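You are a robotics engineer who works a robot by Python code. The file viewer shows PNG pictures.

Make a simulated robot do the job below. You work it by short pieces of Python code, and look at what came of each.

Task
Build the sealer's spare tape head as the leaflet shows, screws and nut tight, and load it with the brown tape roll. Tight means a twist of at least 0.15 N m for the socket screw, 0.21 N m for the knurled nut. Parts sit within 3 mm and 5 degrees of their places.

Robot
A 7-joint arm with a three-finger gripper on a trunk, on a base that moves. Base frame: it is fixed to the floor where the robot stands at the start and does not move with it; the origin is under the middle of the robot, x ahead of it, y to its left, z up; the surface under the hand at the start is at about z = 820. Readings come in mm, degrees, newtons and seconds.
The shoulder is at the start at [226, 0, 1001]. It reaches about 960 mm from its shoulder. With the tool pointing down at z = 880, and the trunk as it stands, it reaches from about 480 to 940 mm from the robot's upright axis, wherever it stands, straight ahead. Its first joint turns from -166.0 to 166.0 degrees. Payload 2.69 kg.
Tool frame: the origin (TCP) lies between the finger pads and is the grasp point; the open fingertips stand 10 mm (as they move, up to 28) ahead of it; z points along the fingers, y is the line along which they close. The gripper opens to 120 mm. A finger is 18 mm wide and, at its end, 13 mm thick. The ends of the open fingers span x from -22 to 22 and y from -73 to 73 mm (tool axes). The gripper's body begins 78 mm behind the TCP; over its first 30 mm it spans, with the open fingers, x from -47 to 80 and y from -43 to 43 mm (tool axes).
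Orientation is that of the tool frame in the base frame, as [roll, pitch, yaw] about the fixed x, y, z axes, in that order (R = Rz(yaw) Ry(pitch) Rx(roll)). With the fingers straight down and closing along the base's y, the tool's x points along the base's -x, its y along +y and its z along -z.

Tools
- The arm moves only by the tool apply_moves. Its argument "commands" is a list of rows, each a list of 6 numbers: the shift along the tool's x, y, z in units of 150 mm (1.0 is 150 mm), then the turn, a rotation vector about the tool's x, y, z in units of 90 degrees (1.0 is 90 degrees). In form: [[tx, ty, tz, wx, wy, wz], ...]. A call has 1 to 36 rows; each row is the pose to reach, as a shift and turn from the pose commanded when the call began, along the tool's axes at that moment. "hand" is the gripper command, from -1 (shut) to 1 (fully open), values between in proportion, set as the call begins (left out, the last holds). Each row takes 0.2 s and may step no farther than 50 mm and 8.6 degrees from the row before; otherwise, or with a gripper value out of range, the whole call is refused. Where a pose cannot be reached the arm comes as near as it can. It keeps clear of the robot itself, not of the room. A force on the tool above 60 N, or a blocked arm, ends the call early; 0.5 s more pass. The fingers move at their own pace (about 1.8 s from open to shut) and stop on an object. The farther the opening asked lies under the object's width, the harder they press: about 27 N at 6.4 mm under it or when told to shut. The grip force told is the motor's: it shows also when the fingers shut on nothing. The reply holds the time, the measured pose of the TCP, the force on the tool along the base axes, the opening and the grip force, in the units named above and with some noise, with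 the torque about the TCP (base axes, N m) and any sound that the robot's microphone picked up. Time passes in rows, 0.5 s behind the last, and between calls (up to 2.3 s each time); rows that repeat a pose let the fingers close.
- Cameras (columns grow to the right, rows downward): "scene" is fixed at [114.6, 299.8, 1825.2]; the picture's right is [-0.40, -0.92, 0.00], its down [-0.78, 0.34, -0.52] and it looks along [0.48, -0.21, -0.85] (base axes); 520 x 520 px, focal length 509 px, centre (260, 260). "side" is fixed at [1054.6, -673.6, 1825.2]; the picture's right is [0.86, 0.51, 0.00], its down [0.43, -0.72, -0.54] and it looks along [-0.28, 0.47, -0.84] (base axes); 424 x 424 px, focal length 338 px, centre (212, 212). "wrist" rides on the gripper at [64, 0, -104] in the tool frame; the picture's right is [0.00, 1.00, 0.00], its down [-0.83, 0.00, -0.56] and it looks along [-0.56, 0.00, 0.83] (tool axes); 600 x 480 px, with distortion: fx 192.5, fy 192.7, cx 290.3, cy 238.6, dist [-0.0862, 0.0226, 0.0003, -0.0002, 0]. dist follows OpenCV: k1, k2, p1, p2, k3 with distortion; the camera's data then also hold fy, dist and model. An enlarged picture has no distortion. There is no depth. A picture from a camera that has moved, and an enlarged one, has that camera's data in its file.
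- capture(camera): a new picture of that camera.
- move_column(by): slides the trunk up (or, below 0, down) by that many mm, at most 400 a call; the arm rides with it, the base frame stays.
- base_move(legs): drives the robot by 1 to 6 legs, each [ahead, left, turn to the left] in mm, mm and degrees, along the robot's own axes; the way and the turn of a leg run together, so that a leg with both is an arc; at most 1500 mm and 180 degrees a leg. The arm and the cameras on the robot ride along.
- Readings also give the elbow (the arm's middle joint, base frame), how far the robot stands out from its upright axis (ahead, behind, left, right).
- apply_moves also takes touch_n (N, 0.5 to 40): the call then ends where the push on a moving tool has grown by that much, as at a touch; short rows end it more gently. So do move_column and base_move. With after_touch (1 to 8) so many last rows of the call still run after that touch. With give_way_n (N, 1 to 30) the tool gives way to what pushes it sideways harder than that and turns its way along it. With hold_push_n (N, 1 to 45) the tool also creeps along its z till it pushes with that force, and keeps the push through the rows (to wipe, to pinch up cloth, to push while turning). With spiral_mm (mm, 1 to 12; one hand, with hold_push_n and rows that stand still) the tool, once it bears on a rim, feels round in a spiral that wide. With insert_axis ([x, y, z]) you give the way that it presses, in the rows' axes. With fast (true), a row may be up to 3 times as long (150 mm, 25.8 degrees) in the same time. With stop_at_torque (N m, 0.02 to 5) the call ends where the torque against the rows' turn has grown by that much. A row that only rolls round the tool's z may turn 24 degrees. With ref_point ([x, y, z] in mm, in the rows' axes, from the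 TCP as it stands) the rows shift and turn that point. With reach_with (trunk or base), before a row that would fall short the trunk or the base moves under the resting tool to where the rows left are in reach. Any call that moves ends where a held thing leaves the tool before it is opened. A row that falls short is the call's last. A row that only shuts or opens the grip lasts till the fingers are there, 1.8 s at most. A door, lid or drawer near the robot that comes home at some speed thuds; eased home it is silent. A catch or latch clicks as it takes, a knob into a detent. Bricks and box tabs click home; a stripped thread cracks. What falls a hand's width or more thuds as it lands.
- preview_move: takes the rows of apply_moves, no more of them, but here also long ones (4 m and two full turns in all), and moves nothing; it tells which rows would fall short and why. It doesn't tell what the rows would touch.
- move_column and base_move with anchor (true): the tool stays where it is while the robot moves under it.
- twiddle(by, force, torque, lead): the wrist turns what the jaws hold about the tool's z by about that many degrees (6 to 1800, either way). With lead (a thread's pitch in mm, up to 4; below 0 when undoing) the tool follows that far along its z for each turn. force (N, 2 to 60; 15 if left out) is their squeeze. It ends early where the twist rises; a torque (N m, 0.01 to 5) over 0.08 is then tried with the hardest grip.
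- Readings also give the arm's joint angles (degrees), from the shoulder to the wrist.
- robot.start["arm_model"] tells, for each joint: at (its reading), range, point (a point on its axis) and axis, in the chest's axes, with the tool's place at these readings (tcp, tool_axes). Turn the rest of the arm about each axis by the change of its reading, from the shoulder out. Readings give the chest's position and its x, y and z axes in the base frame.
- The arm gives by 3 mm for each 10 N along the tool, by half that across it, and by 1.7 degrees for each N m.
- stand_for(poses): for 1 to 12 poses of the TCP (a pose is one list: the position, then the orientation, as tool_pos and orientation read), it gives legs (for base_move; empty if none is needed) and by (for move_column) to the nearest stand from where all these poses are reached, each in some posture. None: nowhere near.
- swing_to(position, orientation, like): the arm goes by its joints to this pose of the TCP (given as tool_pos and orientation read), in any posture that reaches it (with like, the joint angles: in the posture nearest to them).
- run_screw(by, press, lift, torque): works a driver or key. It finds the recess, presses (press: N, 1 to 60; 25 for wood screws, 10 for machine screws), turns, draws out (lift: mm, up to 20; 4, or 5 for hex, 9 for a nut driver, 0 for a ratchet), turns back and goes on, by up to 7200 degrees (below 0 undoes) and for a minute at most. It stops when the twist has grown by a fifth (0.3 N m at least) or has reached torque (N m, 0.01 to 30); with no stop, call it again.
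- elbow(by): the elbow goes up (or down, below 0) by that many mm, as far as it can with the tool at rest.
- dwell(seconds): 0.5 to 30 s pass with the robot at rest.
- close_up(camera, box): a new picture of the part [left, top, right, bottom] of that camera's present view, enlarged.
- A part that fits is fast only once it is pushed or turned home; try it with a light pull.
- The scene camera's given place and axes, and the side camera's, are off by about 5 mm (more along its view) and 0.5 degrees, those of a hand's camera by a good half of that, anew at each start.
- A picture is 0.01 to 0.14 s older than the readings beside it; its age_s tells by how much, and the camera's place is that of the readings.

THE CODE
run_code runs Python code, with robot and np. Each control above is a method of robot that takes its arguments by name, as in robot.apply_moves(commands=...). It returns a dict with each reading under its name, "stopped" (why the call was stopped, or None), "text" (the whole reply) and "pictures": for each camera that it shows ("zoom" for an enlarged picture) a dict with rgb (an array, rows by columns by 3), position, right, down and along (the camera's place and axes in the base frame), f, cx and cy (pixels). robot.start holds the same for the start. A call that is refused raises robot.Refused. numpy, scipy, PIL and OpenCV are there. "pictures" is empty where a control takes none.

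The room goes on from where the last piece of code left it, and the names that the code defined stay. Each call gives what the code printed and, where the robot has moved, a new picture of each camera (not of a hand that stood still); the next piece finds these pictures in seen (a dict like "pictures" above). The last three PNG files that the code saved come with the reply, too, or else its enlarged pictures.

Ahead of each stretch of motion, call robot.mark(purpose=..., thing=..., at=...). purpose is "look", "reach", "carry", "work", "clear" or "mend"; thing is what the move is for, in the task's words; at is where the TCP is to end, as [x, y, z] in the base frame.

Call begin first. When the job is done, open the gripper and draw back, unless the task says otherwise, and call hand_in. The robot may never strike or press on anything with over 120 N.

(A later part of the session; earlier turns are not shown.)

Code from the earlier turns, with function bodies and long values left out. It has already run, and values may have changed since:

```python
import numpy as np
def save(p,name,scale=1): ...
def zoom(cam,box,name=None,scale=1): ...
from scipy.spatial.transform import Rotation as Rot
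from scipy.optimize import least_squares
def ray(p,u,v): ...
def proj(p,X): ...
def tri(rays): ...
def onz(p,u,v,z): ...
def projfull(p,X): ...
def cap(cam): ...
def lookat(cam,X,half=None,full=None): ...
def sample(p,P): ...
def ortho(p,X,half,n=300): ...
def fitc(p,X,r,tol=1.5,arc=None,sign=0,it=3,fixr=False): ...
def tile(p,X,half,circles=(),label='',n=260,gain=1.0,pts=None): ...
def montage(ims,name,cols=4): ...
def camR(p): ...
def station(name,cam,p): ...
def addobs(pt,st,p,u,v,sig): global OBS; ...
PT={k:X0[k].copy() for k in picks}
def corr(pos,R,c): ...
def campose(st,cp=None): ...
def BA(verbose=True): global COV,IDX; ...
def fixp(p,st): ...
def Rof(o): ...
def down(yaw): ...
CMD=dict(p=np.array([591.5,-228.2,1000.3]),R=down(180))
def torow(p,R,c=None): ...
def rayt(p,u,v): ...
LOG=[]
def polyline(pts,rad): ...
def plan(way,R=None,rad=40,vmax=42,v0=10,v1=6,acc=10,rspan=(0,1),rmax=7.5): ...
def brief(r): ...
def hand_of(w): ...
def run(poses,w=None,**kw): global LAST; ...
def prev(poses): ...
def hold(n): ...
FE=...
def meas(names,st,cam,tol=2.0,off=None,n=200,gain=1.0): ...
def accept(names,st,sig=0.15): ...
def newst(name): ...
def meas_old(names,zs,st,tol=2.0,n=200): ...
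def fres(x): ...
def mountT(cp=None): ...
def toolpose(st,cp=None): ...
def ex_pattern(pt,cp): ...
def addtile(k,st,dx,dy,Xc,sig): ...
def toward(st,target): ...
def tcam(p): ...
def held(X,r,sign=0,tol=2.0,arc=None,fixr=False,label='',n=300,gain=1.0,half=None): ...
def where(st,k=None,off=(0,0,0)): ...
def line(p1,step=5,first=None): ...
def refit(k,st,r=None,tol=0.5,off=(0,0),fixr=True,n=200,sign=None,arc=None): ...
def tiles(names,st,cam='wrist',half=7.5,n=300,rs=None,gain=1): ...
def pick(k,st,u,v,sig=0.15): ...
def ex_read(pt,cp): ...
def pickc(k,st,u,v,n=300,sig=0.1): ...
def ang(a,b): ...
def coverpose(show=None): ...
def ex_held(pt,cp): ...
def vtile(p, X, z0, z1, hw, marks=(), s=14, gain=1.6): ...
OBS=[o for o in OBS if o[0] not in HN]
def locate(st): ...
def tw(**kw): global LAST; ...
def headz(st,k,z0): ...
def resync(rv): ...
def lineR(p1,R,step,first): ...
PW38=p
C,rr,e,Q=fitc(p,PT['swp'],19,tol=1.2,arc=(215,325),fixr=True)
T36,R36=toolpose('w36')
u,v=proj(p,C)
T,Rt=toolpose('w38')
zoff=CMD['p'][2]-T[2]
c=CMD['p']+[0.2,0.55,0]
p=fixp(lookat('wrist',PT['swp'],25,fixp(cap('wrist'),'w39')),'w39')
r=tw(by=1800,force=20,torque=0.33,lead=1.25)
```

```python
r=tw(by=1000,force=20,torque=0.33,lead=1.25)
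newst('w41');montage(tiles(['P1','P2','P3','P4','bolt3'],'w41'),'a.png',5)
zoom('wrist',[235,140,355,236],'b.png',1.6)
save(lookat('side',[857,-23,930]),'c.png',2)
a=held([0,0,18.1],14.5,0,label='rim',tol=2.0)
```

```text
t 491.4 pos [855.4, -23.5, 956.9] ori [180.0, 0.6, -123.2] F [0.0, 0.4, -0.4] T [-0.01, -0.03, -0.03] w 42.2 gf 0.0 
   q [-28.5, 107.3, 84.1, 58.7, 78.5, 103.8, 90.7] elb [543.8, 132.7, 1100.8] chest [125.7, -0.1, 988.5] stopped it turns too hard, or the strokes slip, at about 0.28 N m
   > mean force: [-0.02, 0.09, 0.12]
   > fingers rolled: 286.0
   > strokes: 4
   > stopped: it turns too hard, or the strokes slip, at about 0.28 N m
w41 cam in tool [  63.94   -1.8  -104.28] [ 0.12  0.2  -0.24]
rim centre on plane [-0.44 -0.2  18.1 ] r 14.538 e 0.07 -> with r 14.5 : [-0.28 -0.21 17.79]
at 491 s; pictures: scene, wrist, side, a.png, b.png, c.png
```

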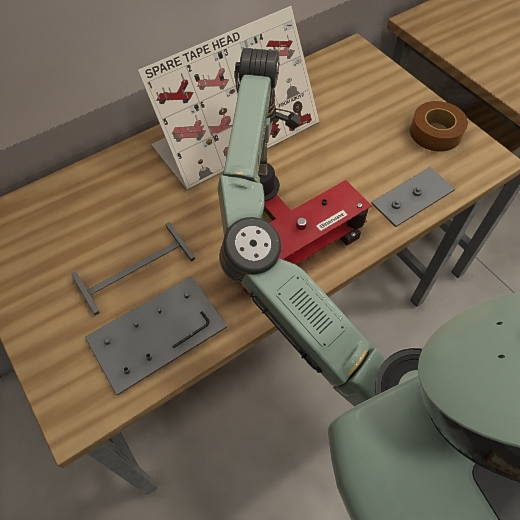

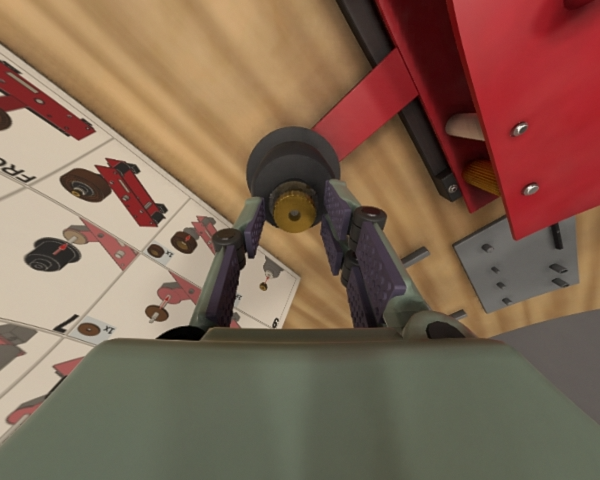

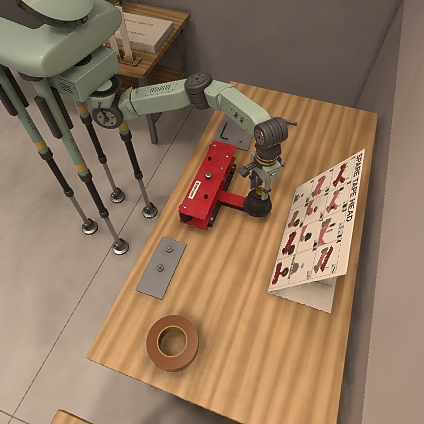

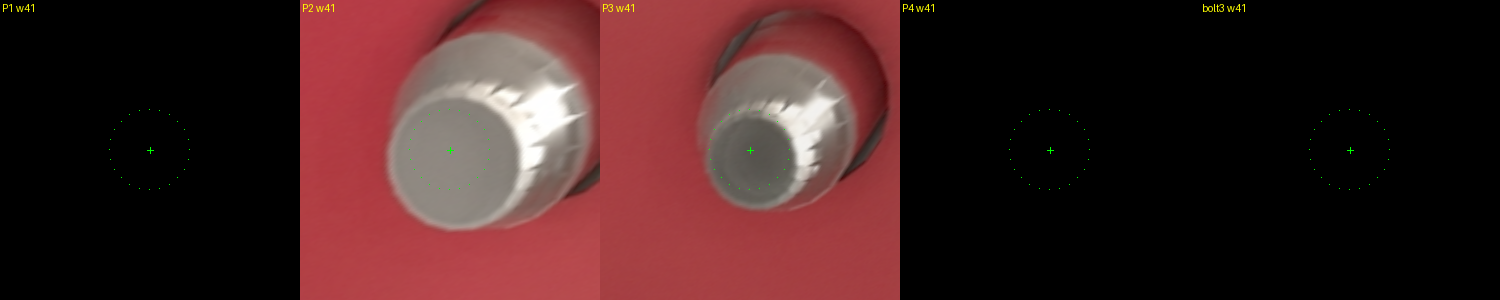

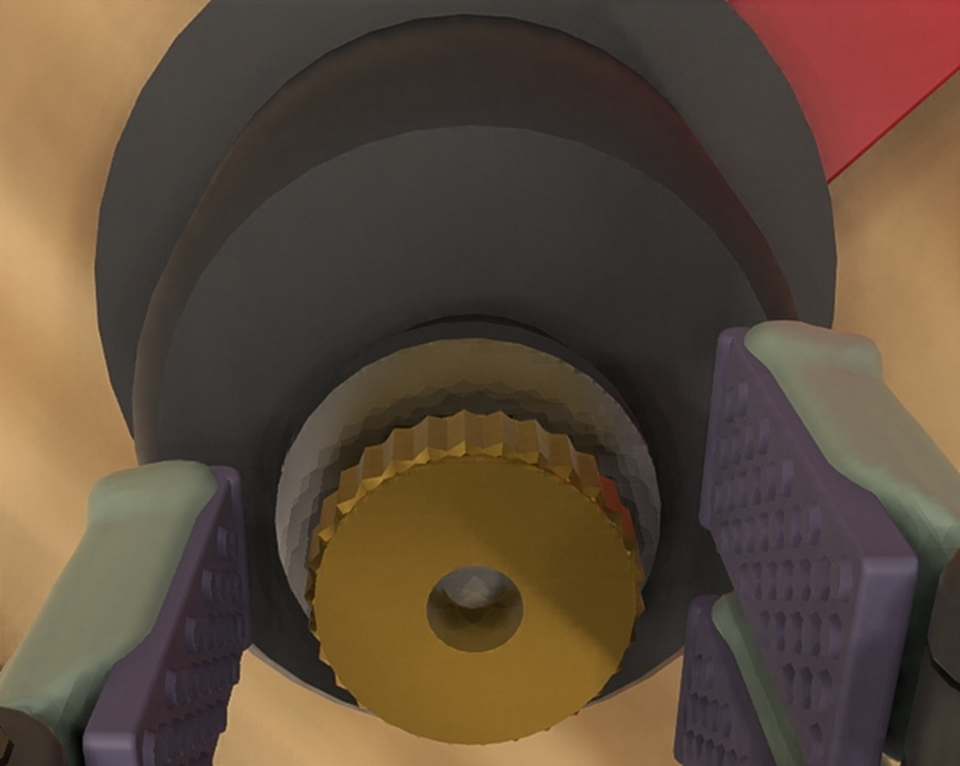

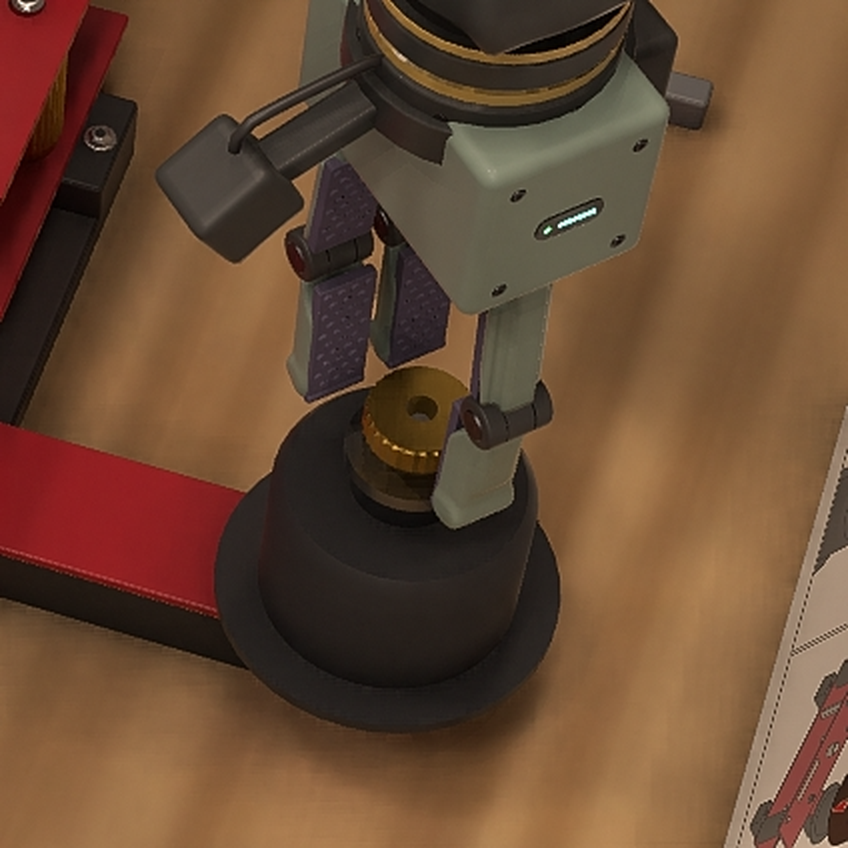

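```python
pick('P2','w41',454,162,0.2);pick('P3','w41',751,161,0.2);locate('w41');T,Rt=toolpose('w41');print(T,Rot.from_matrix(Rt).as_euler('xyz',degrees=True),'nut top',T+Rt@np.array([-0.28,-0.21,17.8]))
CMD['p']=T.copy();CMD['R']=Rt.copy()
ims=[];rays=[]
X=np.array([857.5,-548.5,868.])
for cam in ['scene','side']:
    p=fixp(lookat(cam,X,85,fixp(cap(cam),cam)),cam)
    C,rr,e,Q=fitc(p,X,41,tol=1.6,sign=-1);C2,r2,e2,Q=fitc(p,C,38,tol=1.2,sign=1);C3,r3,e3,Q=fitc(p,C,70.5,tol=2)
    print(cam,C,rr,e,C2,r2,e2,C3,r3,e3);ims.append(tile(p,X,80,[(C,rr),(C2,r2),(C3,r3)],cam,n=480));rays.append(ray(p,*proj(p,C2)))
print(tri(rays));montage(ims,'a.png',2)
y=np.array([np.sin(np.radians(235)),-np.cos(np.radians(235)),0])
G=X+54*y;H=PT['SP']+54*y
print(robot.stand_for(poses=[[G[0],G[1],z,180,0,-125] for z in (876,1010)]+[[H[0],H[1],z,180,0,-125] for z in (935,1010)])['text'])
```

```text
w41 corr [-0.07  0.09  0.24 -0.03 -0.05  0.03] res [-0.09  0.49 -0.06 -0.36]
[856.15 -23.65 957.31] [ 179.99    0.6  -123.21] nut top [856.58 -23.37 939.52]
scene [ 856.35 -546.93  868.  ] 40.91784829296644 0.04025215661470938 [ 856.32 -546.87  868.  ] 37.72748070835225 0.04394287149742837 [ 856.1  -546.73  868.  ] 69.85348933068052 0.07332419869035789
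side [ 857.2  -548.08  868.  ] 40.956552979997554 0.04305709402695257 [ 857.26 -548.09  868.  ] 37.79022585779465 0.04099352521673083 [ 857.3  -548.09  868.  ] 69.87479622432994 0.03807934370719579
(array([ 857.1 , -547.89,  866.92]), [0.08402252985065543, 0.08402252985046153])
legs: [[225.0, -150.0, 0.0]]
by: 0.0
at 491 s; pictures: scene, wrist, side, a.png
```

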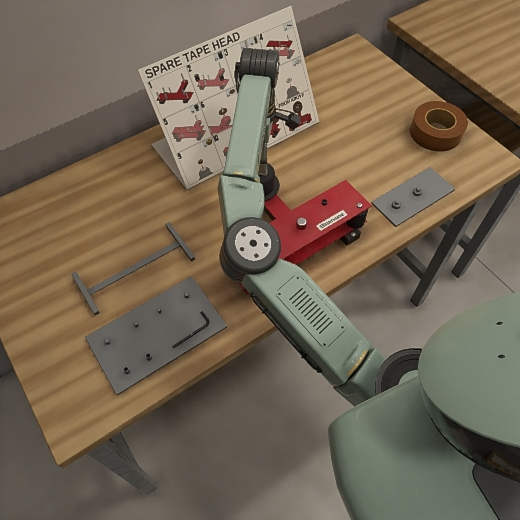

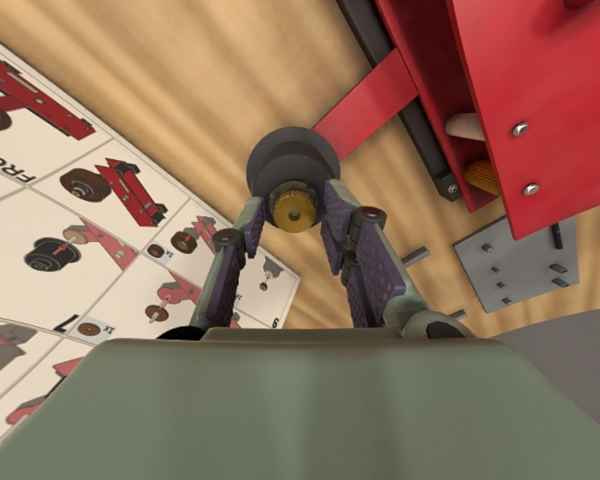

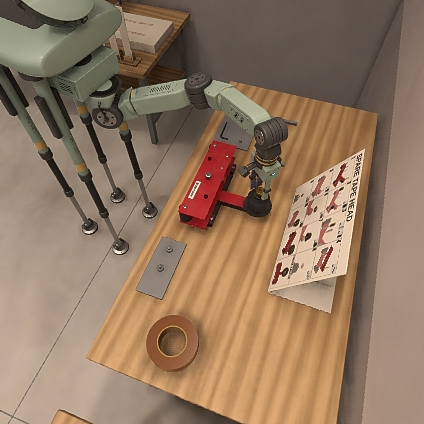

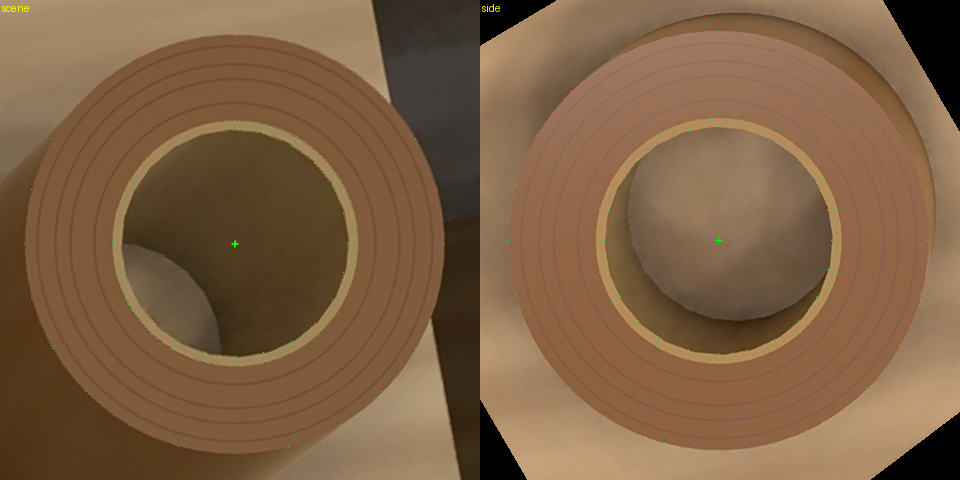

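```python
PT['tape']=np.array([857.1,-547.9,866.9]);OBS=[o for o in OBS if o[0]!='tape']
G=PT['tape']+53.5*y
c=CMD['p'].copy()
robot.mark(purpose='clear',thing='knurled nut',at=[c[0]-12,c[1]-35,992])
r=run(plan([[c[0],c[1],990],[c[0]-12,c[1]-35,992]],down(235),rad=16,rspan=(0.3,1),v0=12,v1=12),w=58)
robot.mark(purpose='reach',thing='brown tape roll',at=[G[0],G[1],874.5])
r=robot.base_move(legs=[[40,-170,0]]);LAST=r;LOG.append((dict(CMD),{k:v for k,v in r.items() if k!='pictures'}));brief(r);print(r['robot x, y, heading'])
newst('w42');T,Rt=toolpose('w42');print(T,Rot.from_matrix(Rt).as_euler('xyz',degrees=True))
CMD['p']=(T+np.array(r['tool_pos']))/2;CMD['R']=Rot.from_matrix([Rt,Rof(r['orientation'])]).mean().as_matrix()
ps=plan([[G[0]+4,G[1]+20,975],[G[0],G[1],908]],down(235),rad=60,rspan=(0,0.6))
prev(ps)
```

```text
t 492.7 pos [844.0, -58.0, 992.6] ori [-179.8, 0.3, -124.7] F [0.4, -0.1, 0.3] T [0.0, 0.02, 0.01] w 58.2 gf 0.0 
   q [-25.5, 110.1, 82.6, 57.9, 76.6, 106.4, 89.2] elb [543.7, 113.2, 1115.3] chest [125.8, -0.1, 988.5] stopped None
   > joints allow a turn about the tool's z of: [80.0, -260.0]
   meas-cmd [-0.15  0.65  0.6 ] rot [ 0.13 -0.34  0.3 ]
t 494.7 pos [883.0, -226.5, 993.2] ori [-179.8, 0.2, -124.9] F [-0.5, -0.1, 0.7] T [0.01, 0.05, 0.01] w 58.2 gf 0.1 
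   q [-25.4, 110.1, 82.6, 57.7, 76.6, 106.5, 89.3] elb [582.3, -55.8, 1120.1] chest [164.6, -167.0, 989.0] stopped None
[34.9, -165.1, -0.2]
w42 cam in tool [  64.39   -1.76 -103.52] [ 0.1   0.18 -0.14]
[ 883.22 -227.12  993.  ] [-179.87    0.19 -124.96]
12 rows; every row is in reach
at 495 s; pictures: scene, wrist, side
```

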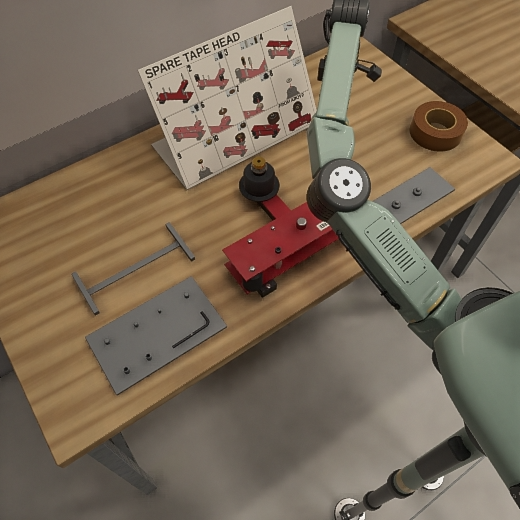

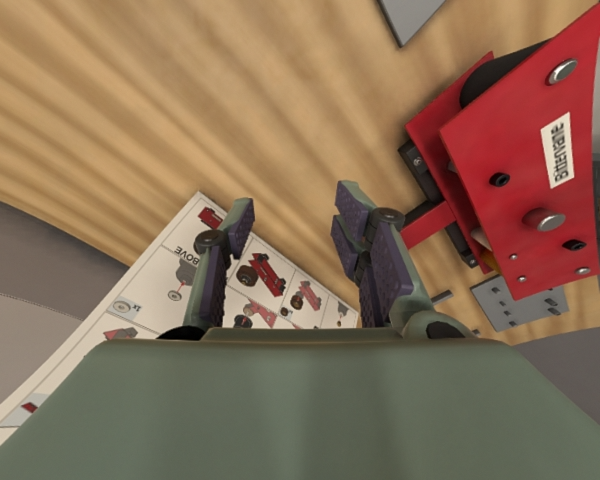

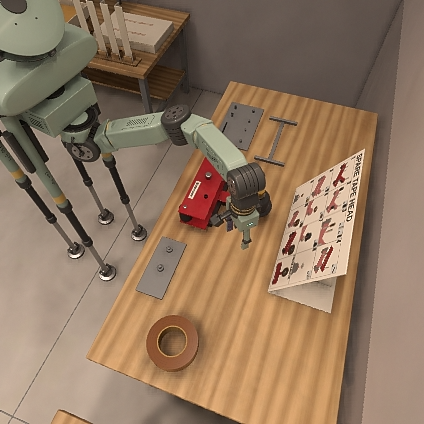

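```python
save(lookat('scene',[857,-23,900]),'b.png',2)
r=run(ps,w=50)
newst('w43')
p=fixp(lookat('wrist',PT['tape'],80,fixp(cap('wrist'),'w43')),'w43');X=PT['tape']
C,rr,e,Q=fitc(p,X,41,tol=2.5,sign=-1);C2,r2,e2,Q=fitc(p,C,37.8,tol=1.2,sign=1);C3,r3,e3,Q=fitc(p,C,70,tol=2)
print(C,rr,e,C2,r2,e2,C3,r3,e3);tile(p,X,80,[(C,rr),(C2,r2),(C3,r3)],n=600).save('a.png');PW43=p
```

```text
t 497.6 pos [813.0, -517.9, 906.3] ori [-179.8, 0.2, -124.9] F [-0.1, 0.4, 0.1] T [0.0, 0.02, 0.01] w 50.3 gf 0.1 
   q [3.4, 104.5, 88.9, 56.5, 78.7, 98.8, 63.9] elb [610.1, -223.0, 1079.4] chest [164.9, -167.0, 990.3] stopped None
   > joints allow a turn about the tool's z of: [100.0, -240.0]
   meas-cmd [-0.28 -0.69 -1.7 ] rot [ 0.05 -0.28  0.1 ]
w43 cam in tool [  64.01   -2.47 -103.42] [ 0.14  0.19 -0.25]
[ 857.24 -548.93  866.9 ] 40.81070187258113 0.03635545729240519 [ 857.18 -548.95  866.9 ] 37.624223715555736 0.040583293723749136 [ 857.04 -549.04  866.9 ] 69.45529030801013 0.034223441563860035
at 498 s; pictures: scene, wrist, side, b.png, a.png
```

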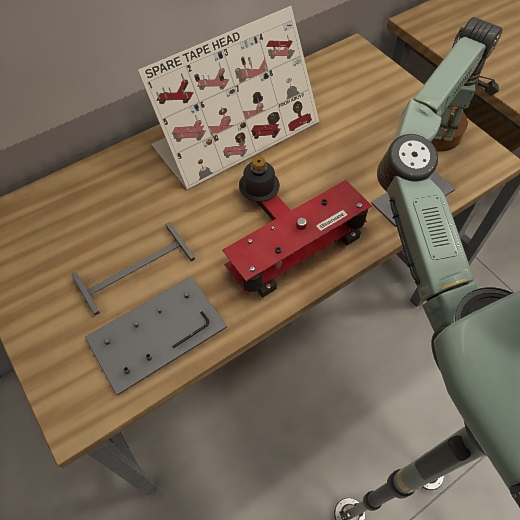

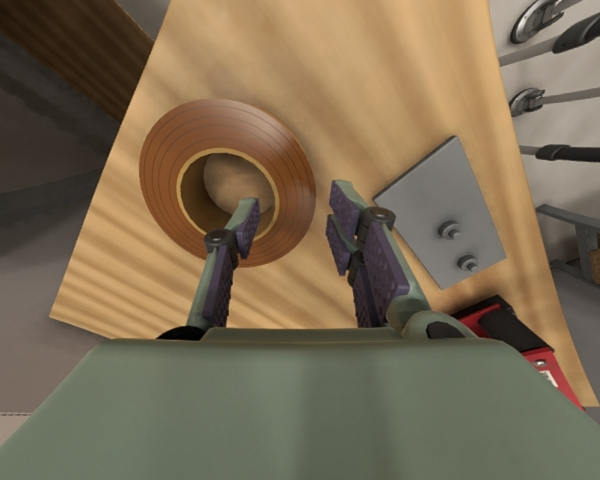

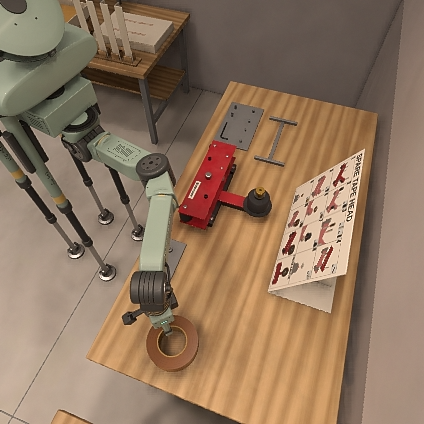

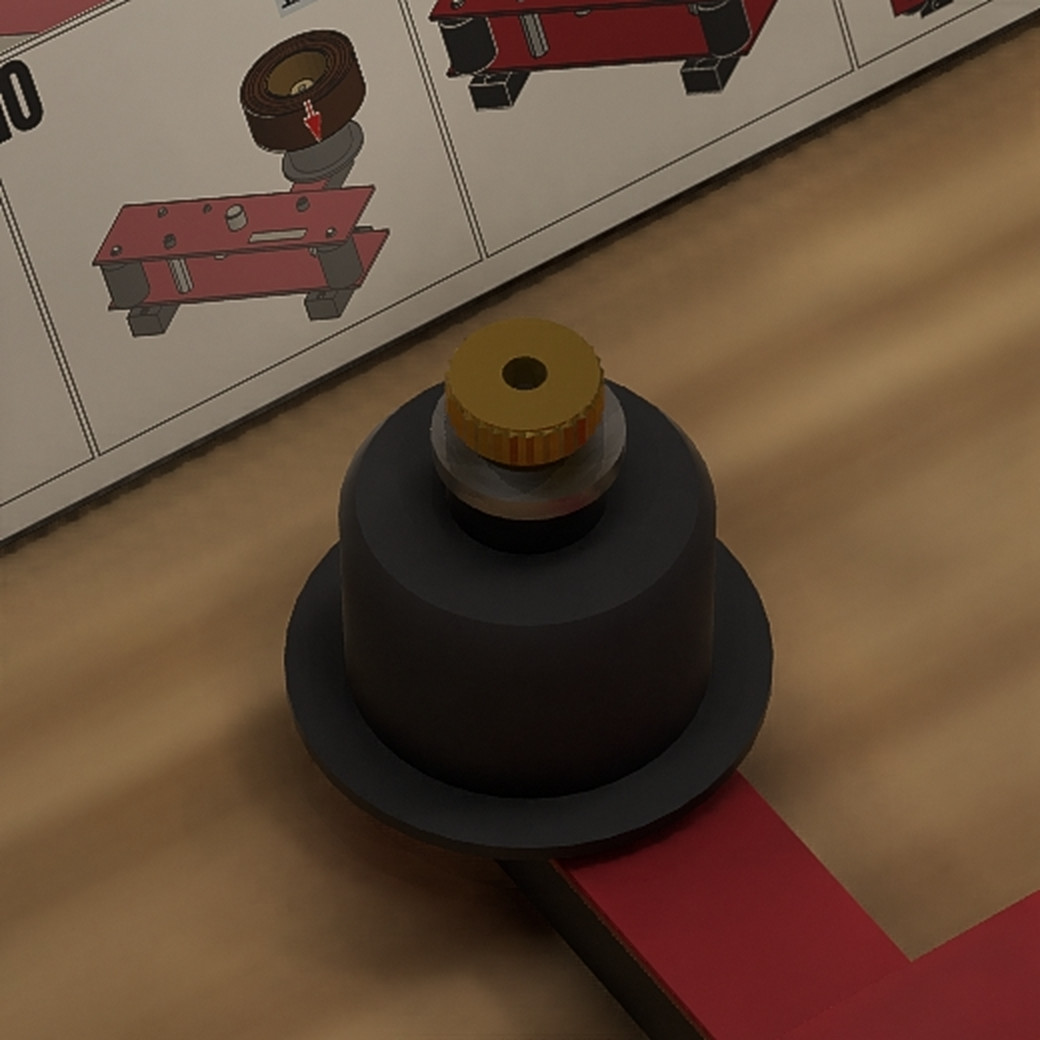

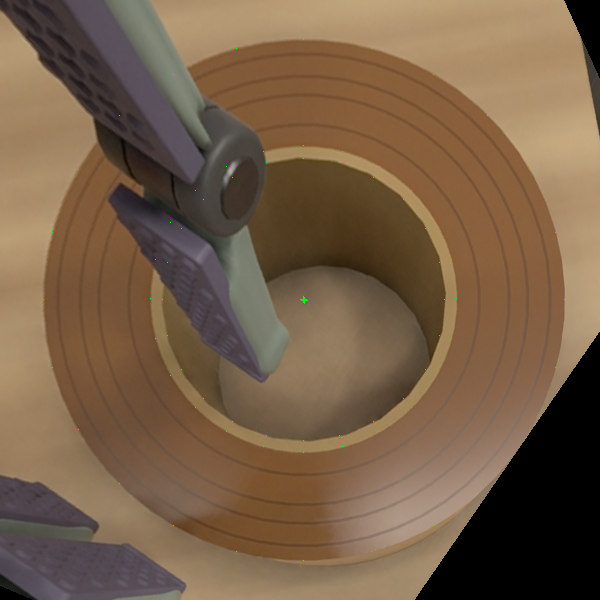

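```python
o=p['position'];Ct=o+(C-o)*41.0/rr;T,Rt=toolpose('w43');print(Ct,Rt.T@(Ct-T))
resync([0.05,-0.24,0.08])
g=CMD['p']+(Ct+53.3*y+[0,0,7]-T);print(g-CMD['p'])
r=run(plan([[g[0],g[1],g[2]+20],g],down(235),rad=10,rspan=(0,0.5)))
r=run(hold(1),w=15)
def tapepose(X0_,show='a.png'):
    p=tcam(lookat('wrist',X0_,85,tcam(cap('wrist'))));o=p['position'];rays=[];ims=[];cs=[]
    for r_,sg,arc in [(41.0,-1,(-170,40)),(69.85,0,(-150,75))]:
        C,rr,e,Q=fitc(p,X0_,r_,tol=3.0,sign=sg,arc=arc,it=2);cs.append((C,rr))
        C,rr,e,Q=fitc(p,C,rr,tol=1.0,sign=sg,arc=arc,it=1)
        D=np.c_[Q,np.full(len(Q),X0_[2])]-o;rays.append((r_,D))
    def res(x):
        n=np.array([x[3],x[4],1.]);n/=np.linalg.norm(n);out=[]
        for r_,D in rays:
            t=((x[:3]-o)@n)/(D@n);out.append(np.linalg.norm(o+D*t[:,None]-x[:3],axis=1)-r_)
        return np.concatenate(out)
    s=least_squares(res,np.r_[X0_,0,0],loss='cauchy',f_scale=0.1);n=np.array([s.x[3],s.x[4],1.]);n/=np.linalg.norm(n)
    print('tape top centre in tool',s.x[:3],'axis lean deg (x,y)',np.degrees(s.x[3:]),'med res',np.median(np.abs(s.fun)))
    tile(p,X0_,80,cs,n=600).save(show);return s.x[:3],n
tc,tn=tapepose(np.array([0,-53.3,7.]))
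```

```text
[ 857.59 -548.83  866.25] [ -0.05 -52.9   39.89]
[ -0.05   0.4  -32.72]
t 498.8 pos [813.7, -517.6, 874.8] ori [179.8, 0.1, -124.9] F [1.1, 0.0, -0.7] T [0.03, -0.01, 0.02] w 50.3 gf 0.0 
   q [2.6, 102.1, 90.0, 58.6, 79.6, 96.6, 63.0] elb [615.3, -219.6, 1065.0] chest [165.0, -167.0, 990.3] stopped None
   > joints allow a turn about the tool's z of: [110.0, -240.0]
   meas-cmd [ 0.47 -0.79 -0.48] rot [0.2  0.11 0.1 ]
t 499.8 pos [813.7, -517.4, 874.7] ori [179.8, -0.4, -124.8] F [-0.1, 0.4, -0.2] T [-0.05, -0.04, 0.04] w 32.0 gf 26.7 
   q [2.3, 102.0, 89.8, 58.7, 79.3, 96.4, 63.1] elb [618.2, -216.9, 1060.9] chest [164.9, -167.0, 990.3] stopped None
   > mean force: [0.13, -0.1, -0.06]
   > joints allow a turn about the tool's z of: [110.0, -240.0]
   meas-cmd [ 0.47 -0.59 -0.58] rot [-0.21  0.39  0.2 ]
tape top centre in tool [  0.08 -53.56   6.94] axis lean deg (x,y) [-0.32  0.22] med res 0.041183424108488964
at 500 s; pictures: scene, wrist, side, a.png
```

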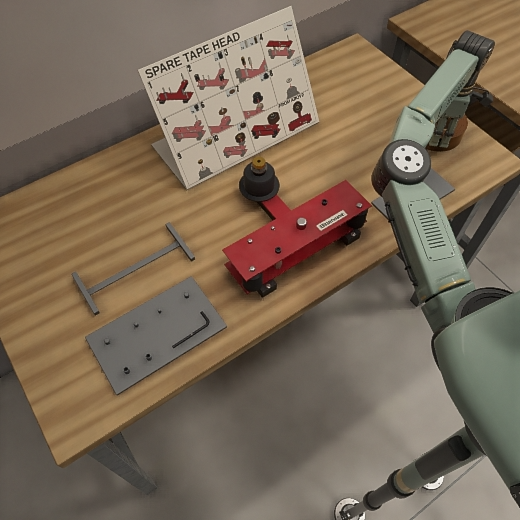

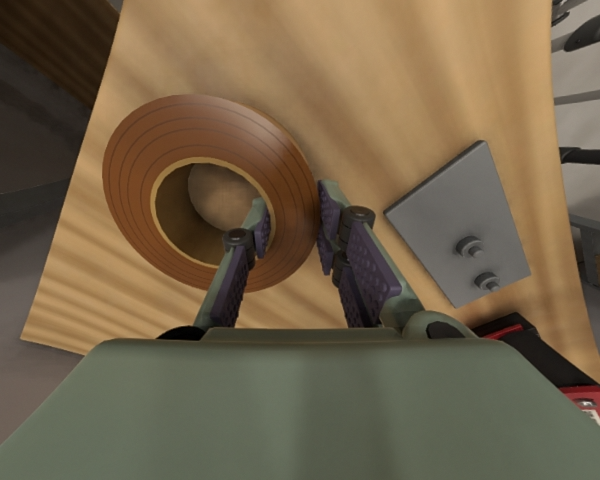

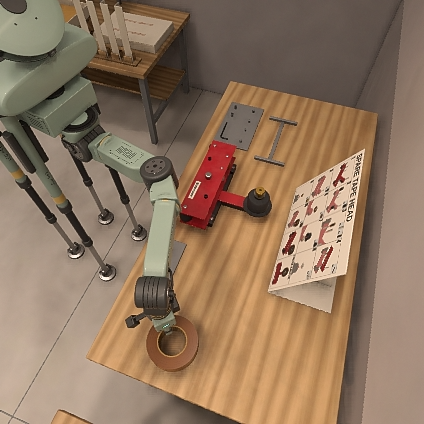

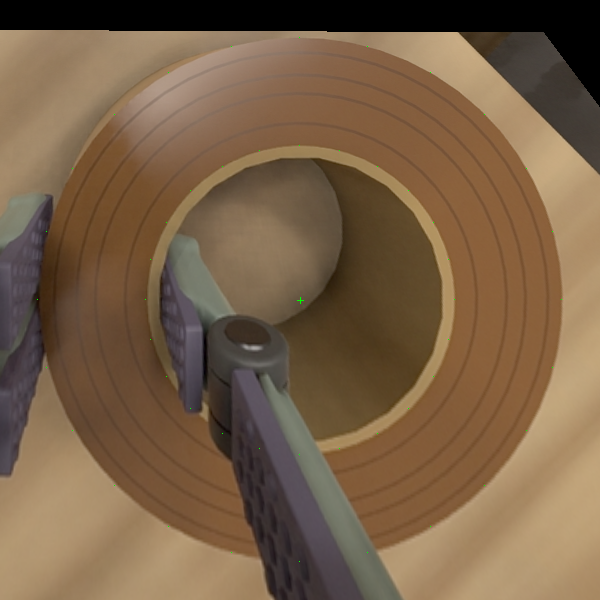

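```python
c=CMD['p'].copy();H=PT['SP']+53.5*y
ps=plan([[c[0],c[1],1012],[H[0],H[1],1014],[H[0],H[1],1002]],rad=[85,12],v0=5,acc=7,vmax=38,v1=4)
prev(ps);print(np.array([p for p,_ in ps[:6]]))
robot.mark(purpose='carry',thing='brown tape roll',at=[H[0],H[1],936])
r=run(ps[:3])
tc,tn=tapepose(tc)
```

```text
22 rows; every row is in reach
[[ 813.23 -516.81  880.25]
 [ 813.23 -516.81  892.17]
 [ 813.23 -516.81  911.04]
 [ 813.23 -516.47  936.86]
 [ 813.23 -509.76  968.79]
 [ 813.23 -486.83  998.06]]
t 500.9 pos [813.6, -516.7, 912.0] ori [179.3, -0.3, -125.0] F [0.1, 0.0, -5.4] T [0.13, 0.23, 0.05] w 32.0 gf 27.1 
   q [4.0, 104.7, 88.7, 54.9, 78.0, 99.9, 64.7] elb [608.8, -228.4, 1083.7] chest [165.3, -167.1, 990.2] stopped None
   > joints allow a turn about the tool's z of: [100.0, -240.0]
   meas-cmd [0.37 0.11 0.96] rot [ 0.16  0.75 -0.  ]
tape top centre in tool [  0.09 -53.63   6.95] axis lean deg (x,y) [-0.29  0.22] med res 0.04262042289253287
at 501 s; pictures: scene, wrist, side, a.png
```

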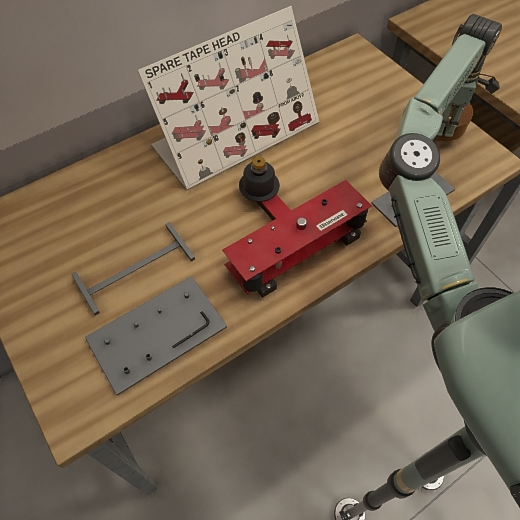

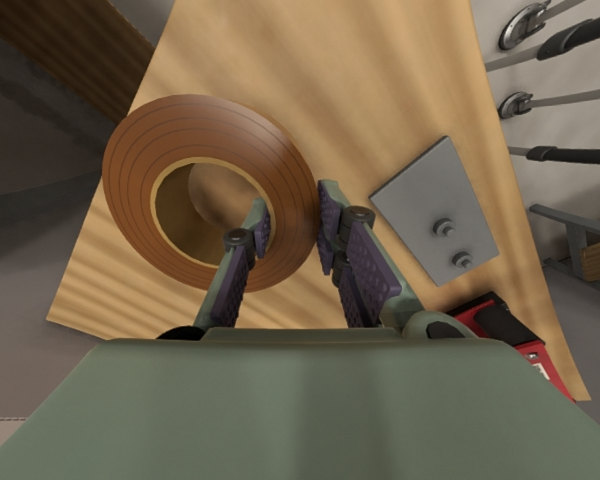

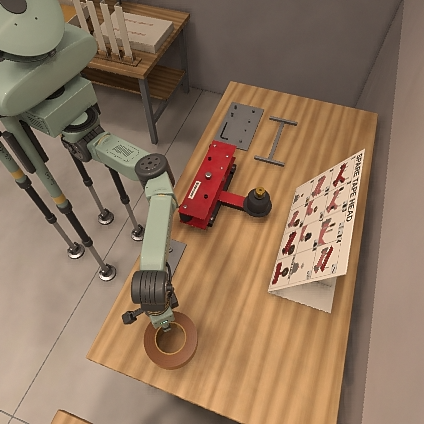

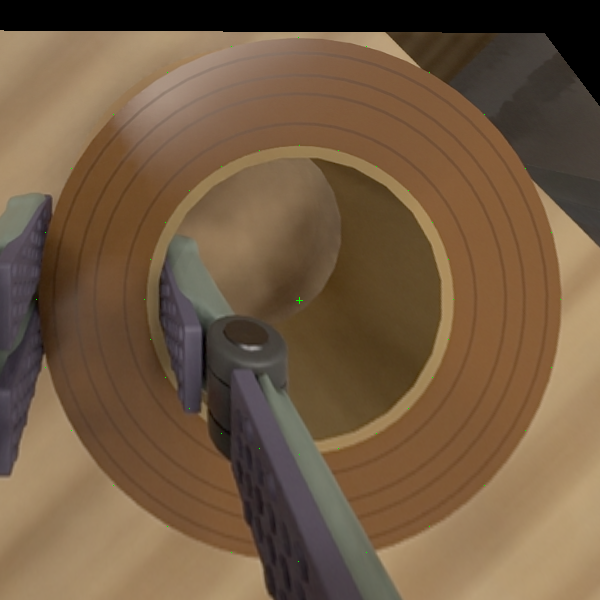

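```python
Rn=Rof(r['orientation']);aw=Rn@tn;dv=np.cross(aw,[0,0,-1.]);print('axis',aw,'fix deg',np.degrees(dv))
Rc=Rot.from_rotvec(dv*0.9).as_matrix()@CMD['R']
c=CMD['p'].copy();Rfin=Rot.from_rotvec(dv).as_matrix()@Rn;H=PT['SP']-Rfin@(tc+48*tn);print(H)
ps=plan([[c[0],c[1],1014],[H[0],H[1],1016],[H[0],H[1],970]],Rc,rad=[85,20],v0=14,acc=7,vmax=38,v1=4,rspan=(0,0.6))
prev(ps)
r=run(ps)
newst('w44')
tc,tn=tapepose(tc)
montage(tiles(['P1','P2','P3','P4','bolt3'],'w44'),'b.png',5)
```

```text
axis [-0.01  0.01 -1.  ] fix deg [-0.52 -0.76 -0.  ]
[813.17   7.8  988.44]
21 rows; every row is in reach
t 506.1 pos [814.4, 9.3, 971.2] ori [-179.6, -0.1, -125.0] F [-0.2, -0.3, -5.1] T [0.15, 0.18, 0.01] w 32.0 gf 26.4 
   q [-57.7, 107.3, 78.2, 74.9, 75.7, 104.9, 104.1] elb [479.5, 104.3, 1101.6] chest [165.2, -166.9, 989.8] stopped None
   > joints allow a turn about the tool's z of: [70.0, -280.0]
   meas-cmd [1.23 1.5  1.2 ] rot [ 0.15  0.41 -0.  ]
w44 cam in tool [  63.79    0.15 -103.29] [-0.11  0.08 -0.21]
tape top centre in tool [  0.13 -53.65   7.03] axis lean deg (x,y) [-0.64  0.33] med res 0.049841379164014654
at 506 s; pictures: scene, wrist, side, a.png, b.png
```

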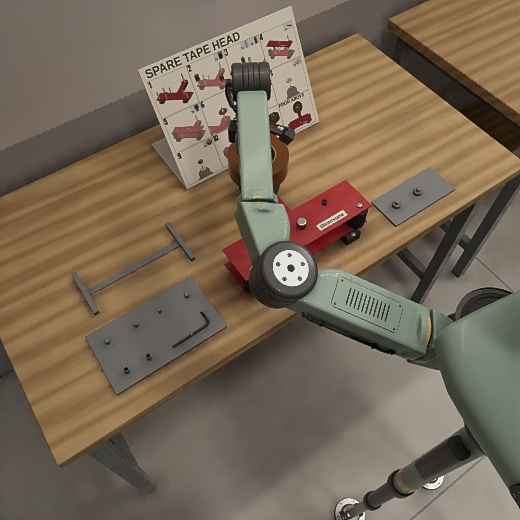

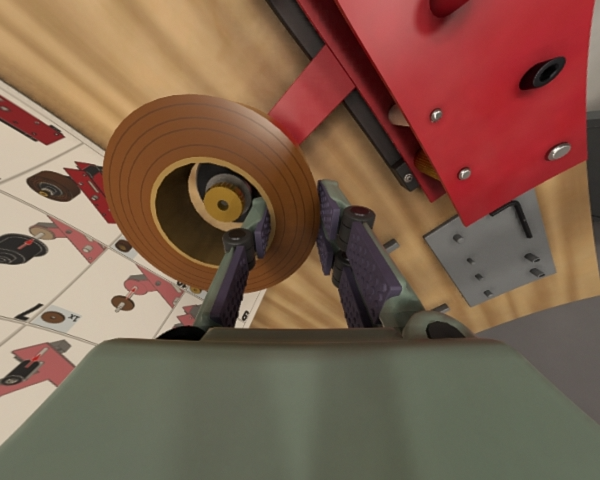

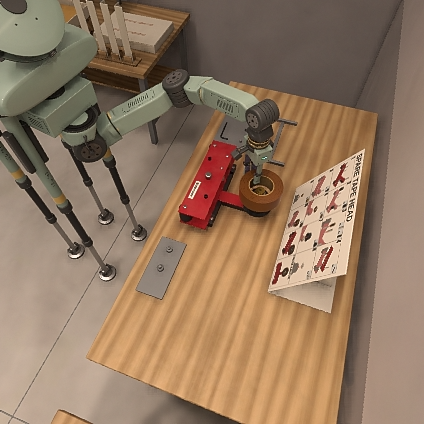

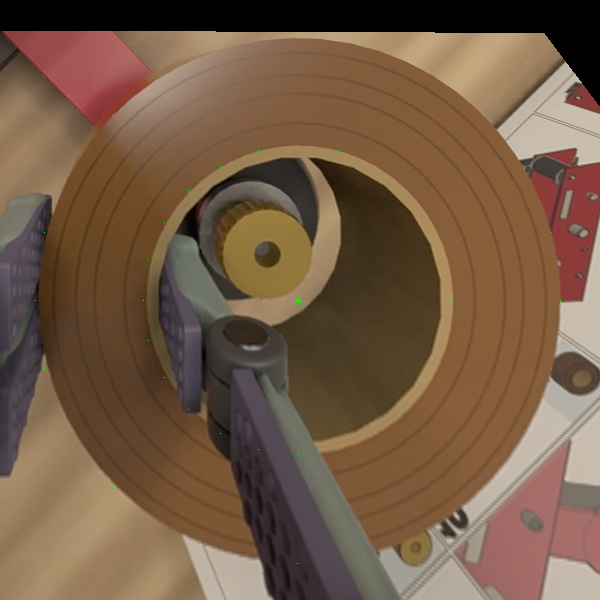

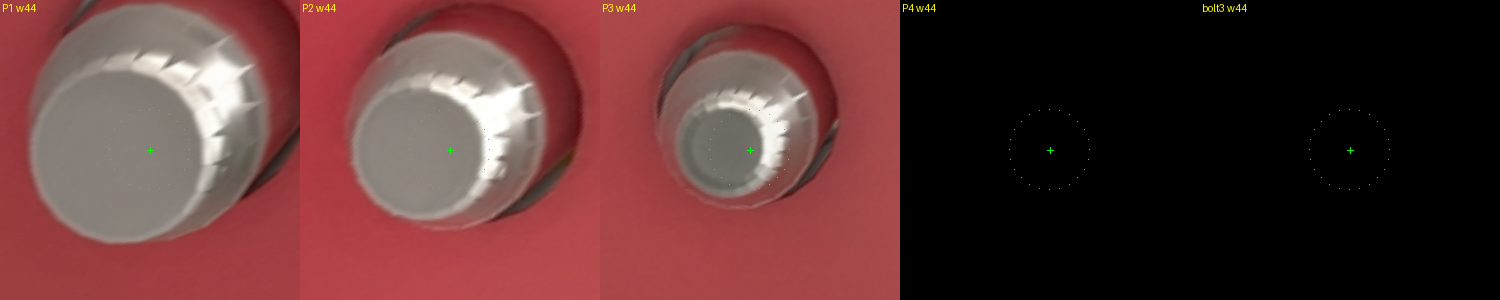

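```python
pick('P1','w44',117,155,0.2);pick('P2','w44',419,152,0.2);pick('P3','w44',721,151,0.2)
PT['nutp']=np.array([PT['SP'][0],PT['SP'][1],939.8]);FE['nutp']=(14.5,0)
ims=meas(['nutp'],'w44','wrist',tol=2.5,n=300);accept(['nutp'],'w44',0.2)
locate('w44');T,Rt=toolpose('w44')
tn0=np.array([np.radians(-0.35),np.radians(0.25),1.]);tn0/=np.linalg.norm(tn0)
d=where('w44','SP',tc+48*tn0);print('axis in world deg',np.degrees((Rt@tn0)[:2]))
p=tcam(lookat('wrist',tc+48*tn0,45,tcam(cap('wrist'))));C,rr,e,Q=fitc(p,tc+48*tn0,37.8,tol=1.5,arc=(-170,-10),fixr=True);print('core bottom in tool',C,e,tc+48*tn0)
ims.append(tile(p,C,45,[(C,37.8)],n=300));montage(ims,'a.png',2)
```

```text
w44 corr [-0.44 -0.88  0.05  0.14  0.01 -0.01] res [ 0.08 -0.03 -0.09  0.25 -0.38 -0.32  0.23 -0.56]
tool [813.6    9.45 970.33] -cmd [0.43 1.65 0.33] rot [ 0.18  0.34 -0.03]
SP [857.05 -23.09 933.69] minus held point [-0.73 -1.72 17.98]
axis in world deg [0.34 0.15]
core bottom in tool [ -0.46 -53.63  55.03] 0.077429077712722 [ -0.17 -53.44  55.03]
at 506 s; pictures: a.png
```

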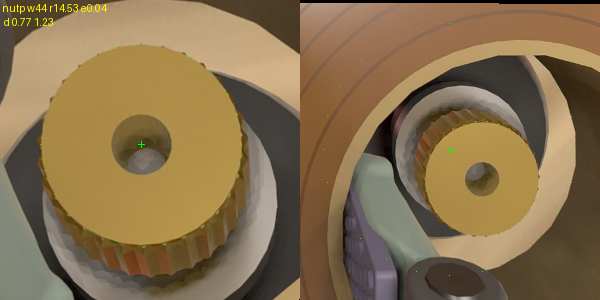

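```python
zoff=CMD['p'][2]-T[2]
c=CMD['p']+[-0.75,-1.6,0]
r=run(line([c[0],c[1],936.3+zoff],4,[c[0],c[1],967]),touch_n=10)
if r['stopped']:CMD['p'][:2]=c[:2]
newst('w45')
tc,tn=tapepose(tc)
save(lookat('side',[857,-23,920]),'b.png',2)
montage(tiles(['P1','P2','P3'],'w45'),'c.png',5)
```

```text
t 508.2 pos [813.4, 7.3, 935.7] ori [-179.7, -0.1, -125.0] F [-1.0, 1.1, -4.1] T [0.18, 0.29, -0.01] w 32.0 gf 26.5 
   q [-58.7, 104.7, 79.8, 78.6, 77.2, 102.1, 102.5] elb [475.9, 110.7, 1086.3] chest [166.4, -166.4, 988.9] stopped None
   > joints allow a turn about the tool's z of: [70.0, -280.0]
   meas-cmd [ 0.98  1.1  -0.27] rot [ 0.21  0.49 -0.  ]
w45 cam in tool [  66.6    -1.39 -103.28] [-0.   -0.03 -0.14]
tape top centre in tool [  0.25 -53.69   7.3 ] axis lean deg (x,y) [-1.25  0.33] med res 0.04133149394603919
at 508 s; pictures: scene, wrist, side, a.png, b.png, c.png
```

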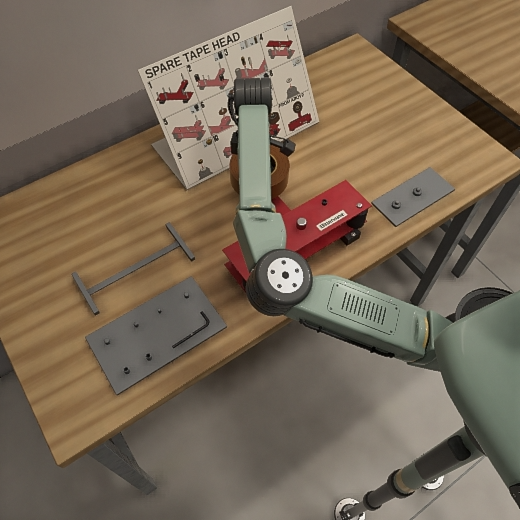

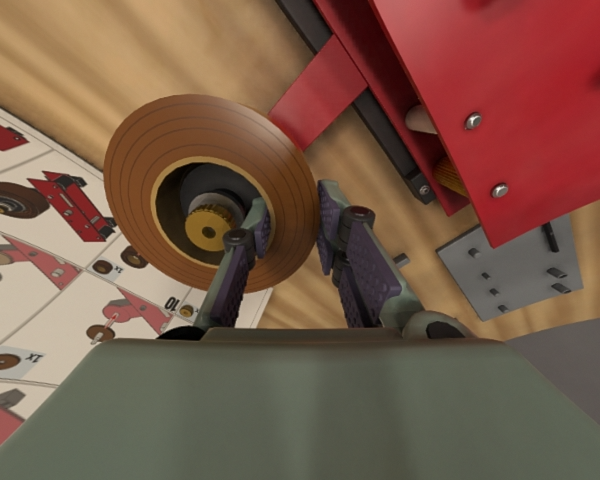

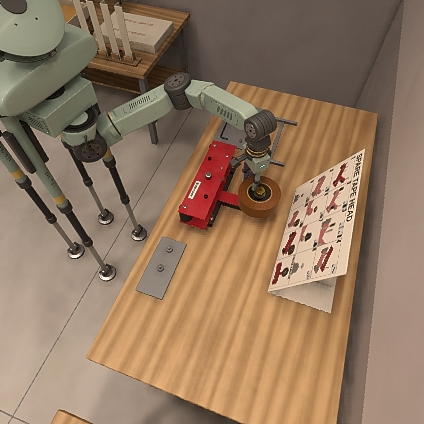

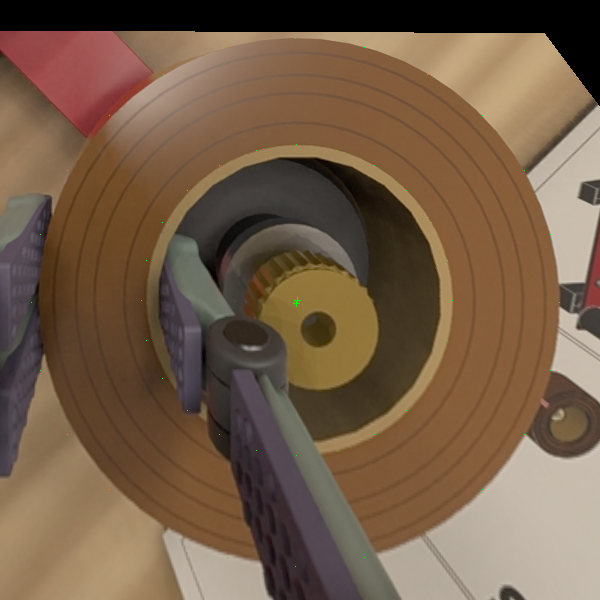

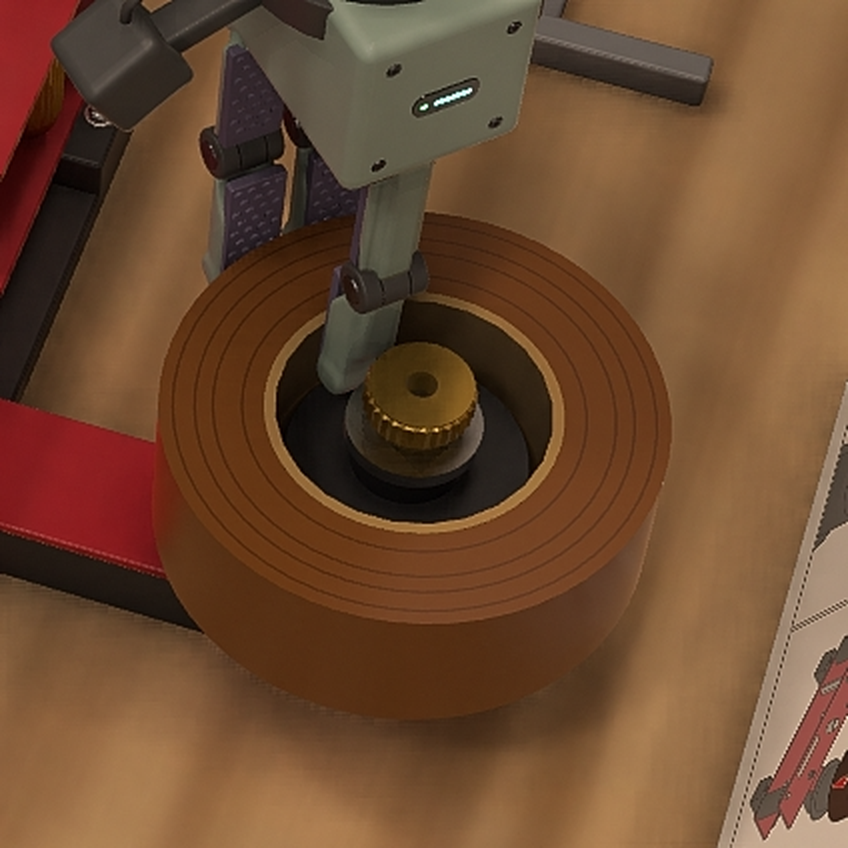

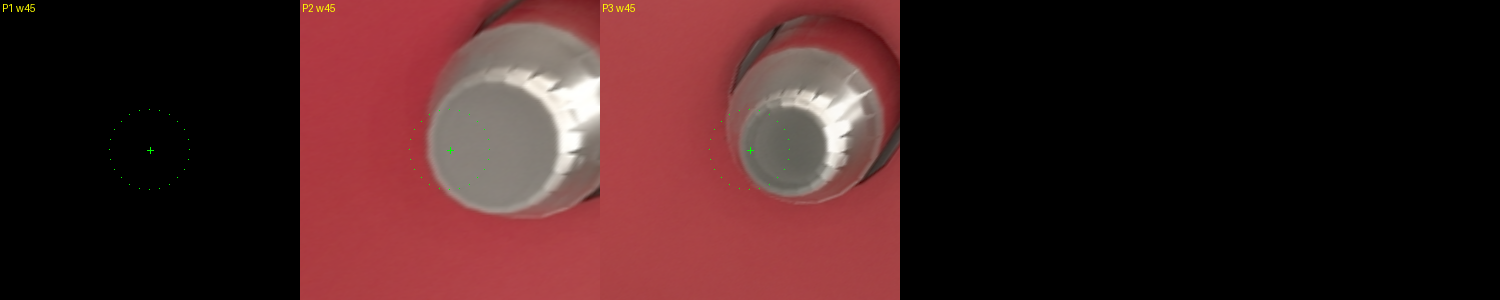

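```python
robot.mark(purpose='clear',thing='brown tape roll',at=[CMD['p'][0],CMD['p'][1],990])
r=run(hold(2),w=36.5)
newst('w46')
tc2,tn2=tapepose(tc+[0,0,23])
save(lookat('side',[857,-23,900]),'b.png',2)
montage(tiles(['P2','P3'],'w46'),'c.png',2)
```

```text
t 509.6 pos [813.5, 6.6, 935.6] ori [-179.7, 0.0, -125.2] F [-0.4, 0.6, 1.6] T [-0.01, -0.03, 0.0] w 36.9 gf 0.1 
   q [-58.7, 104.5, 79.9, 78.6, 77.3, 102.1, 102.5] elb [476.2, 112.0, 1083.8] chest [166.2, -166.5, 989.0] stopped None
   > mean force: [0.1, -0.01, -0.93]
   > joints allow a turn about the tool's z of: [70.0, -280.0]
   meas-cmd [ 1.08  0.4  -0.37] rot [ 0.29  0.44 -0.2 ]
w46 cam in tool [  64.71   -0.05 -102.8 ] [ 0.04  0.01 -0.38]
tape top centre in tool [ -1.21 -52.2   30.17] axis lean deg (x,y) [0.02 0.59] med res 0.053817086071276776
at 510 s; pictures: scene, wrist, side, a.png, b.png, c.png
```

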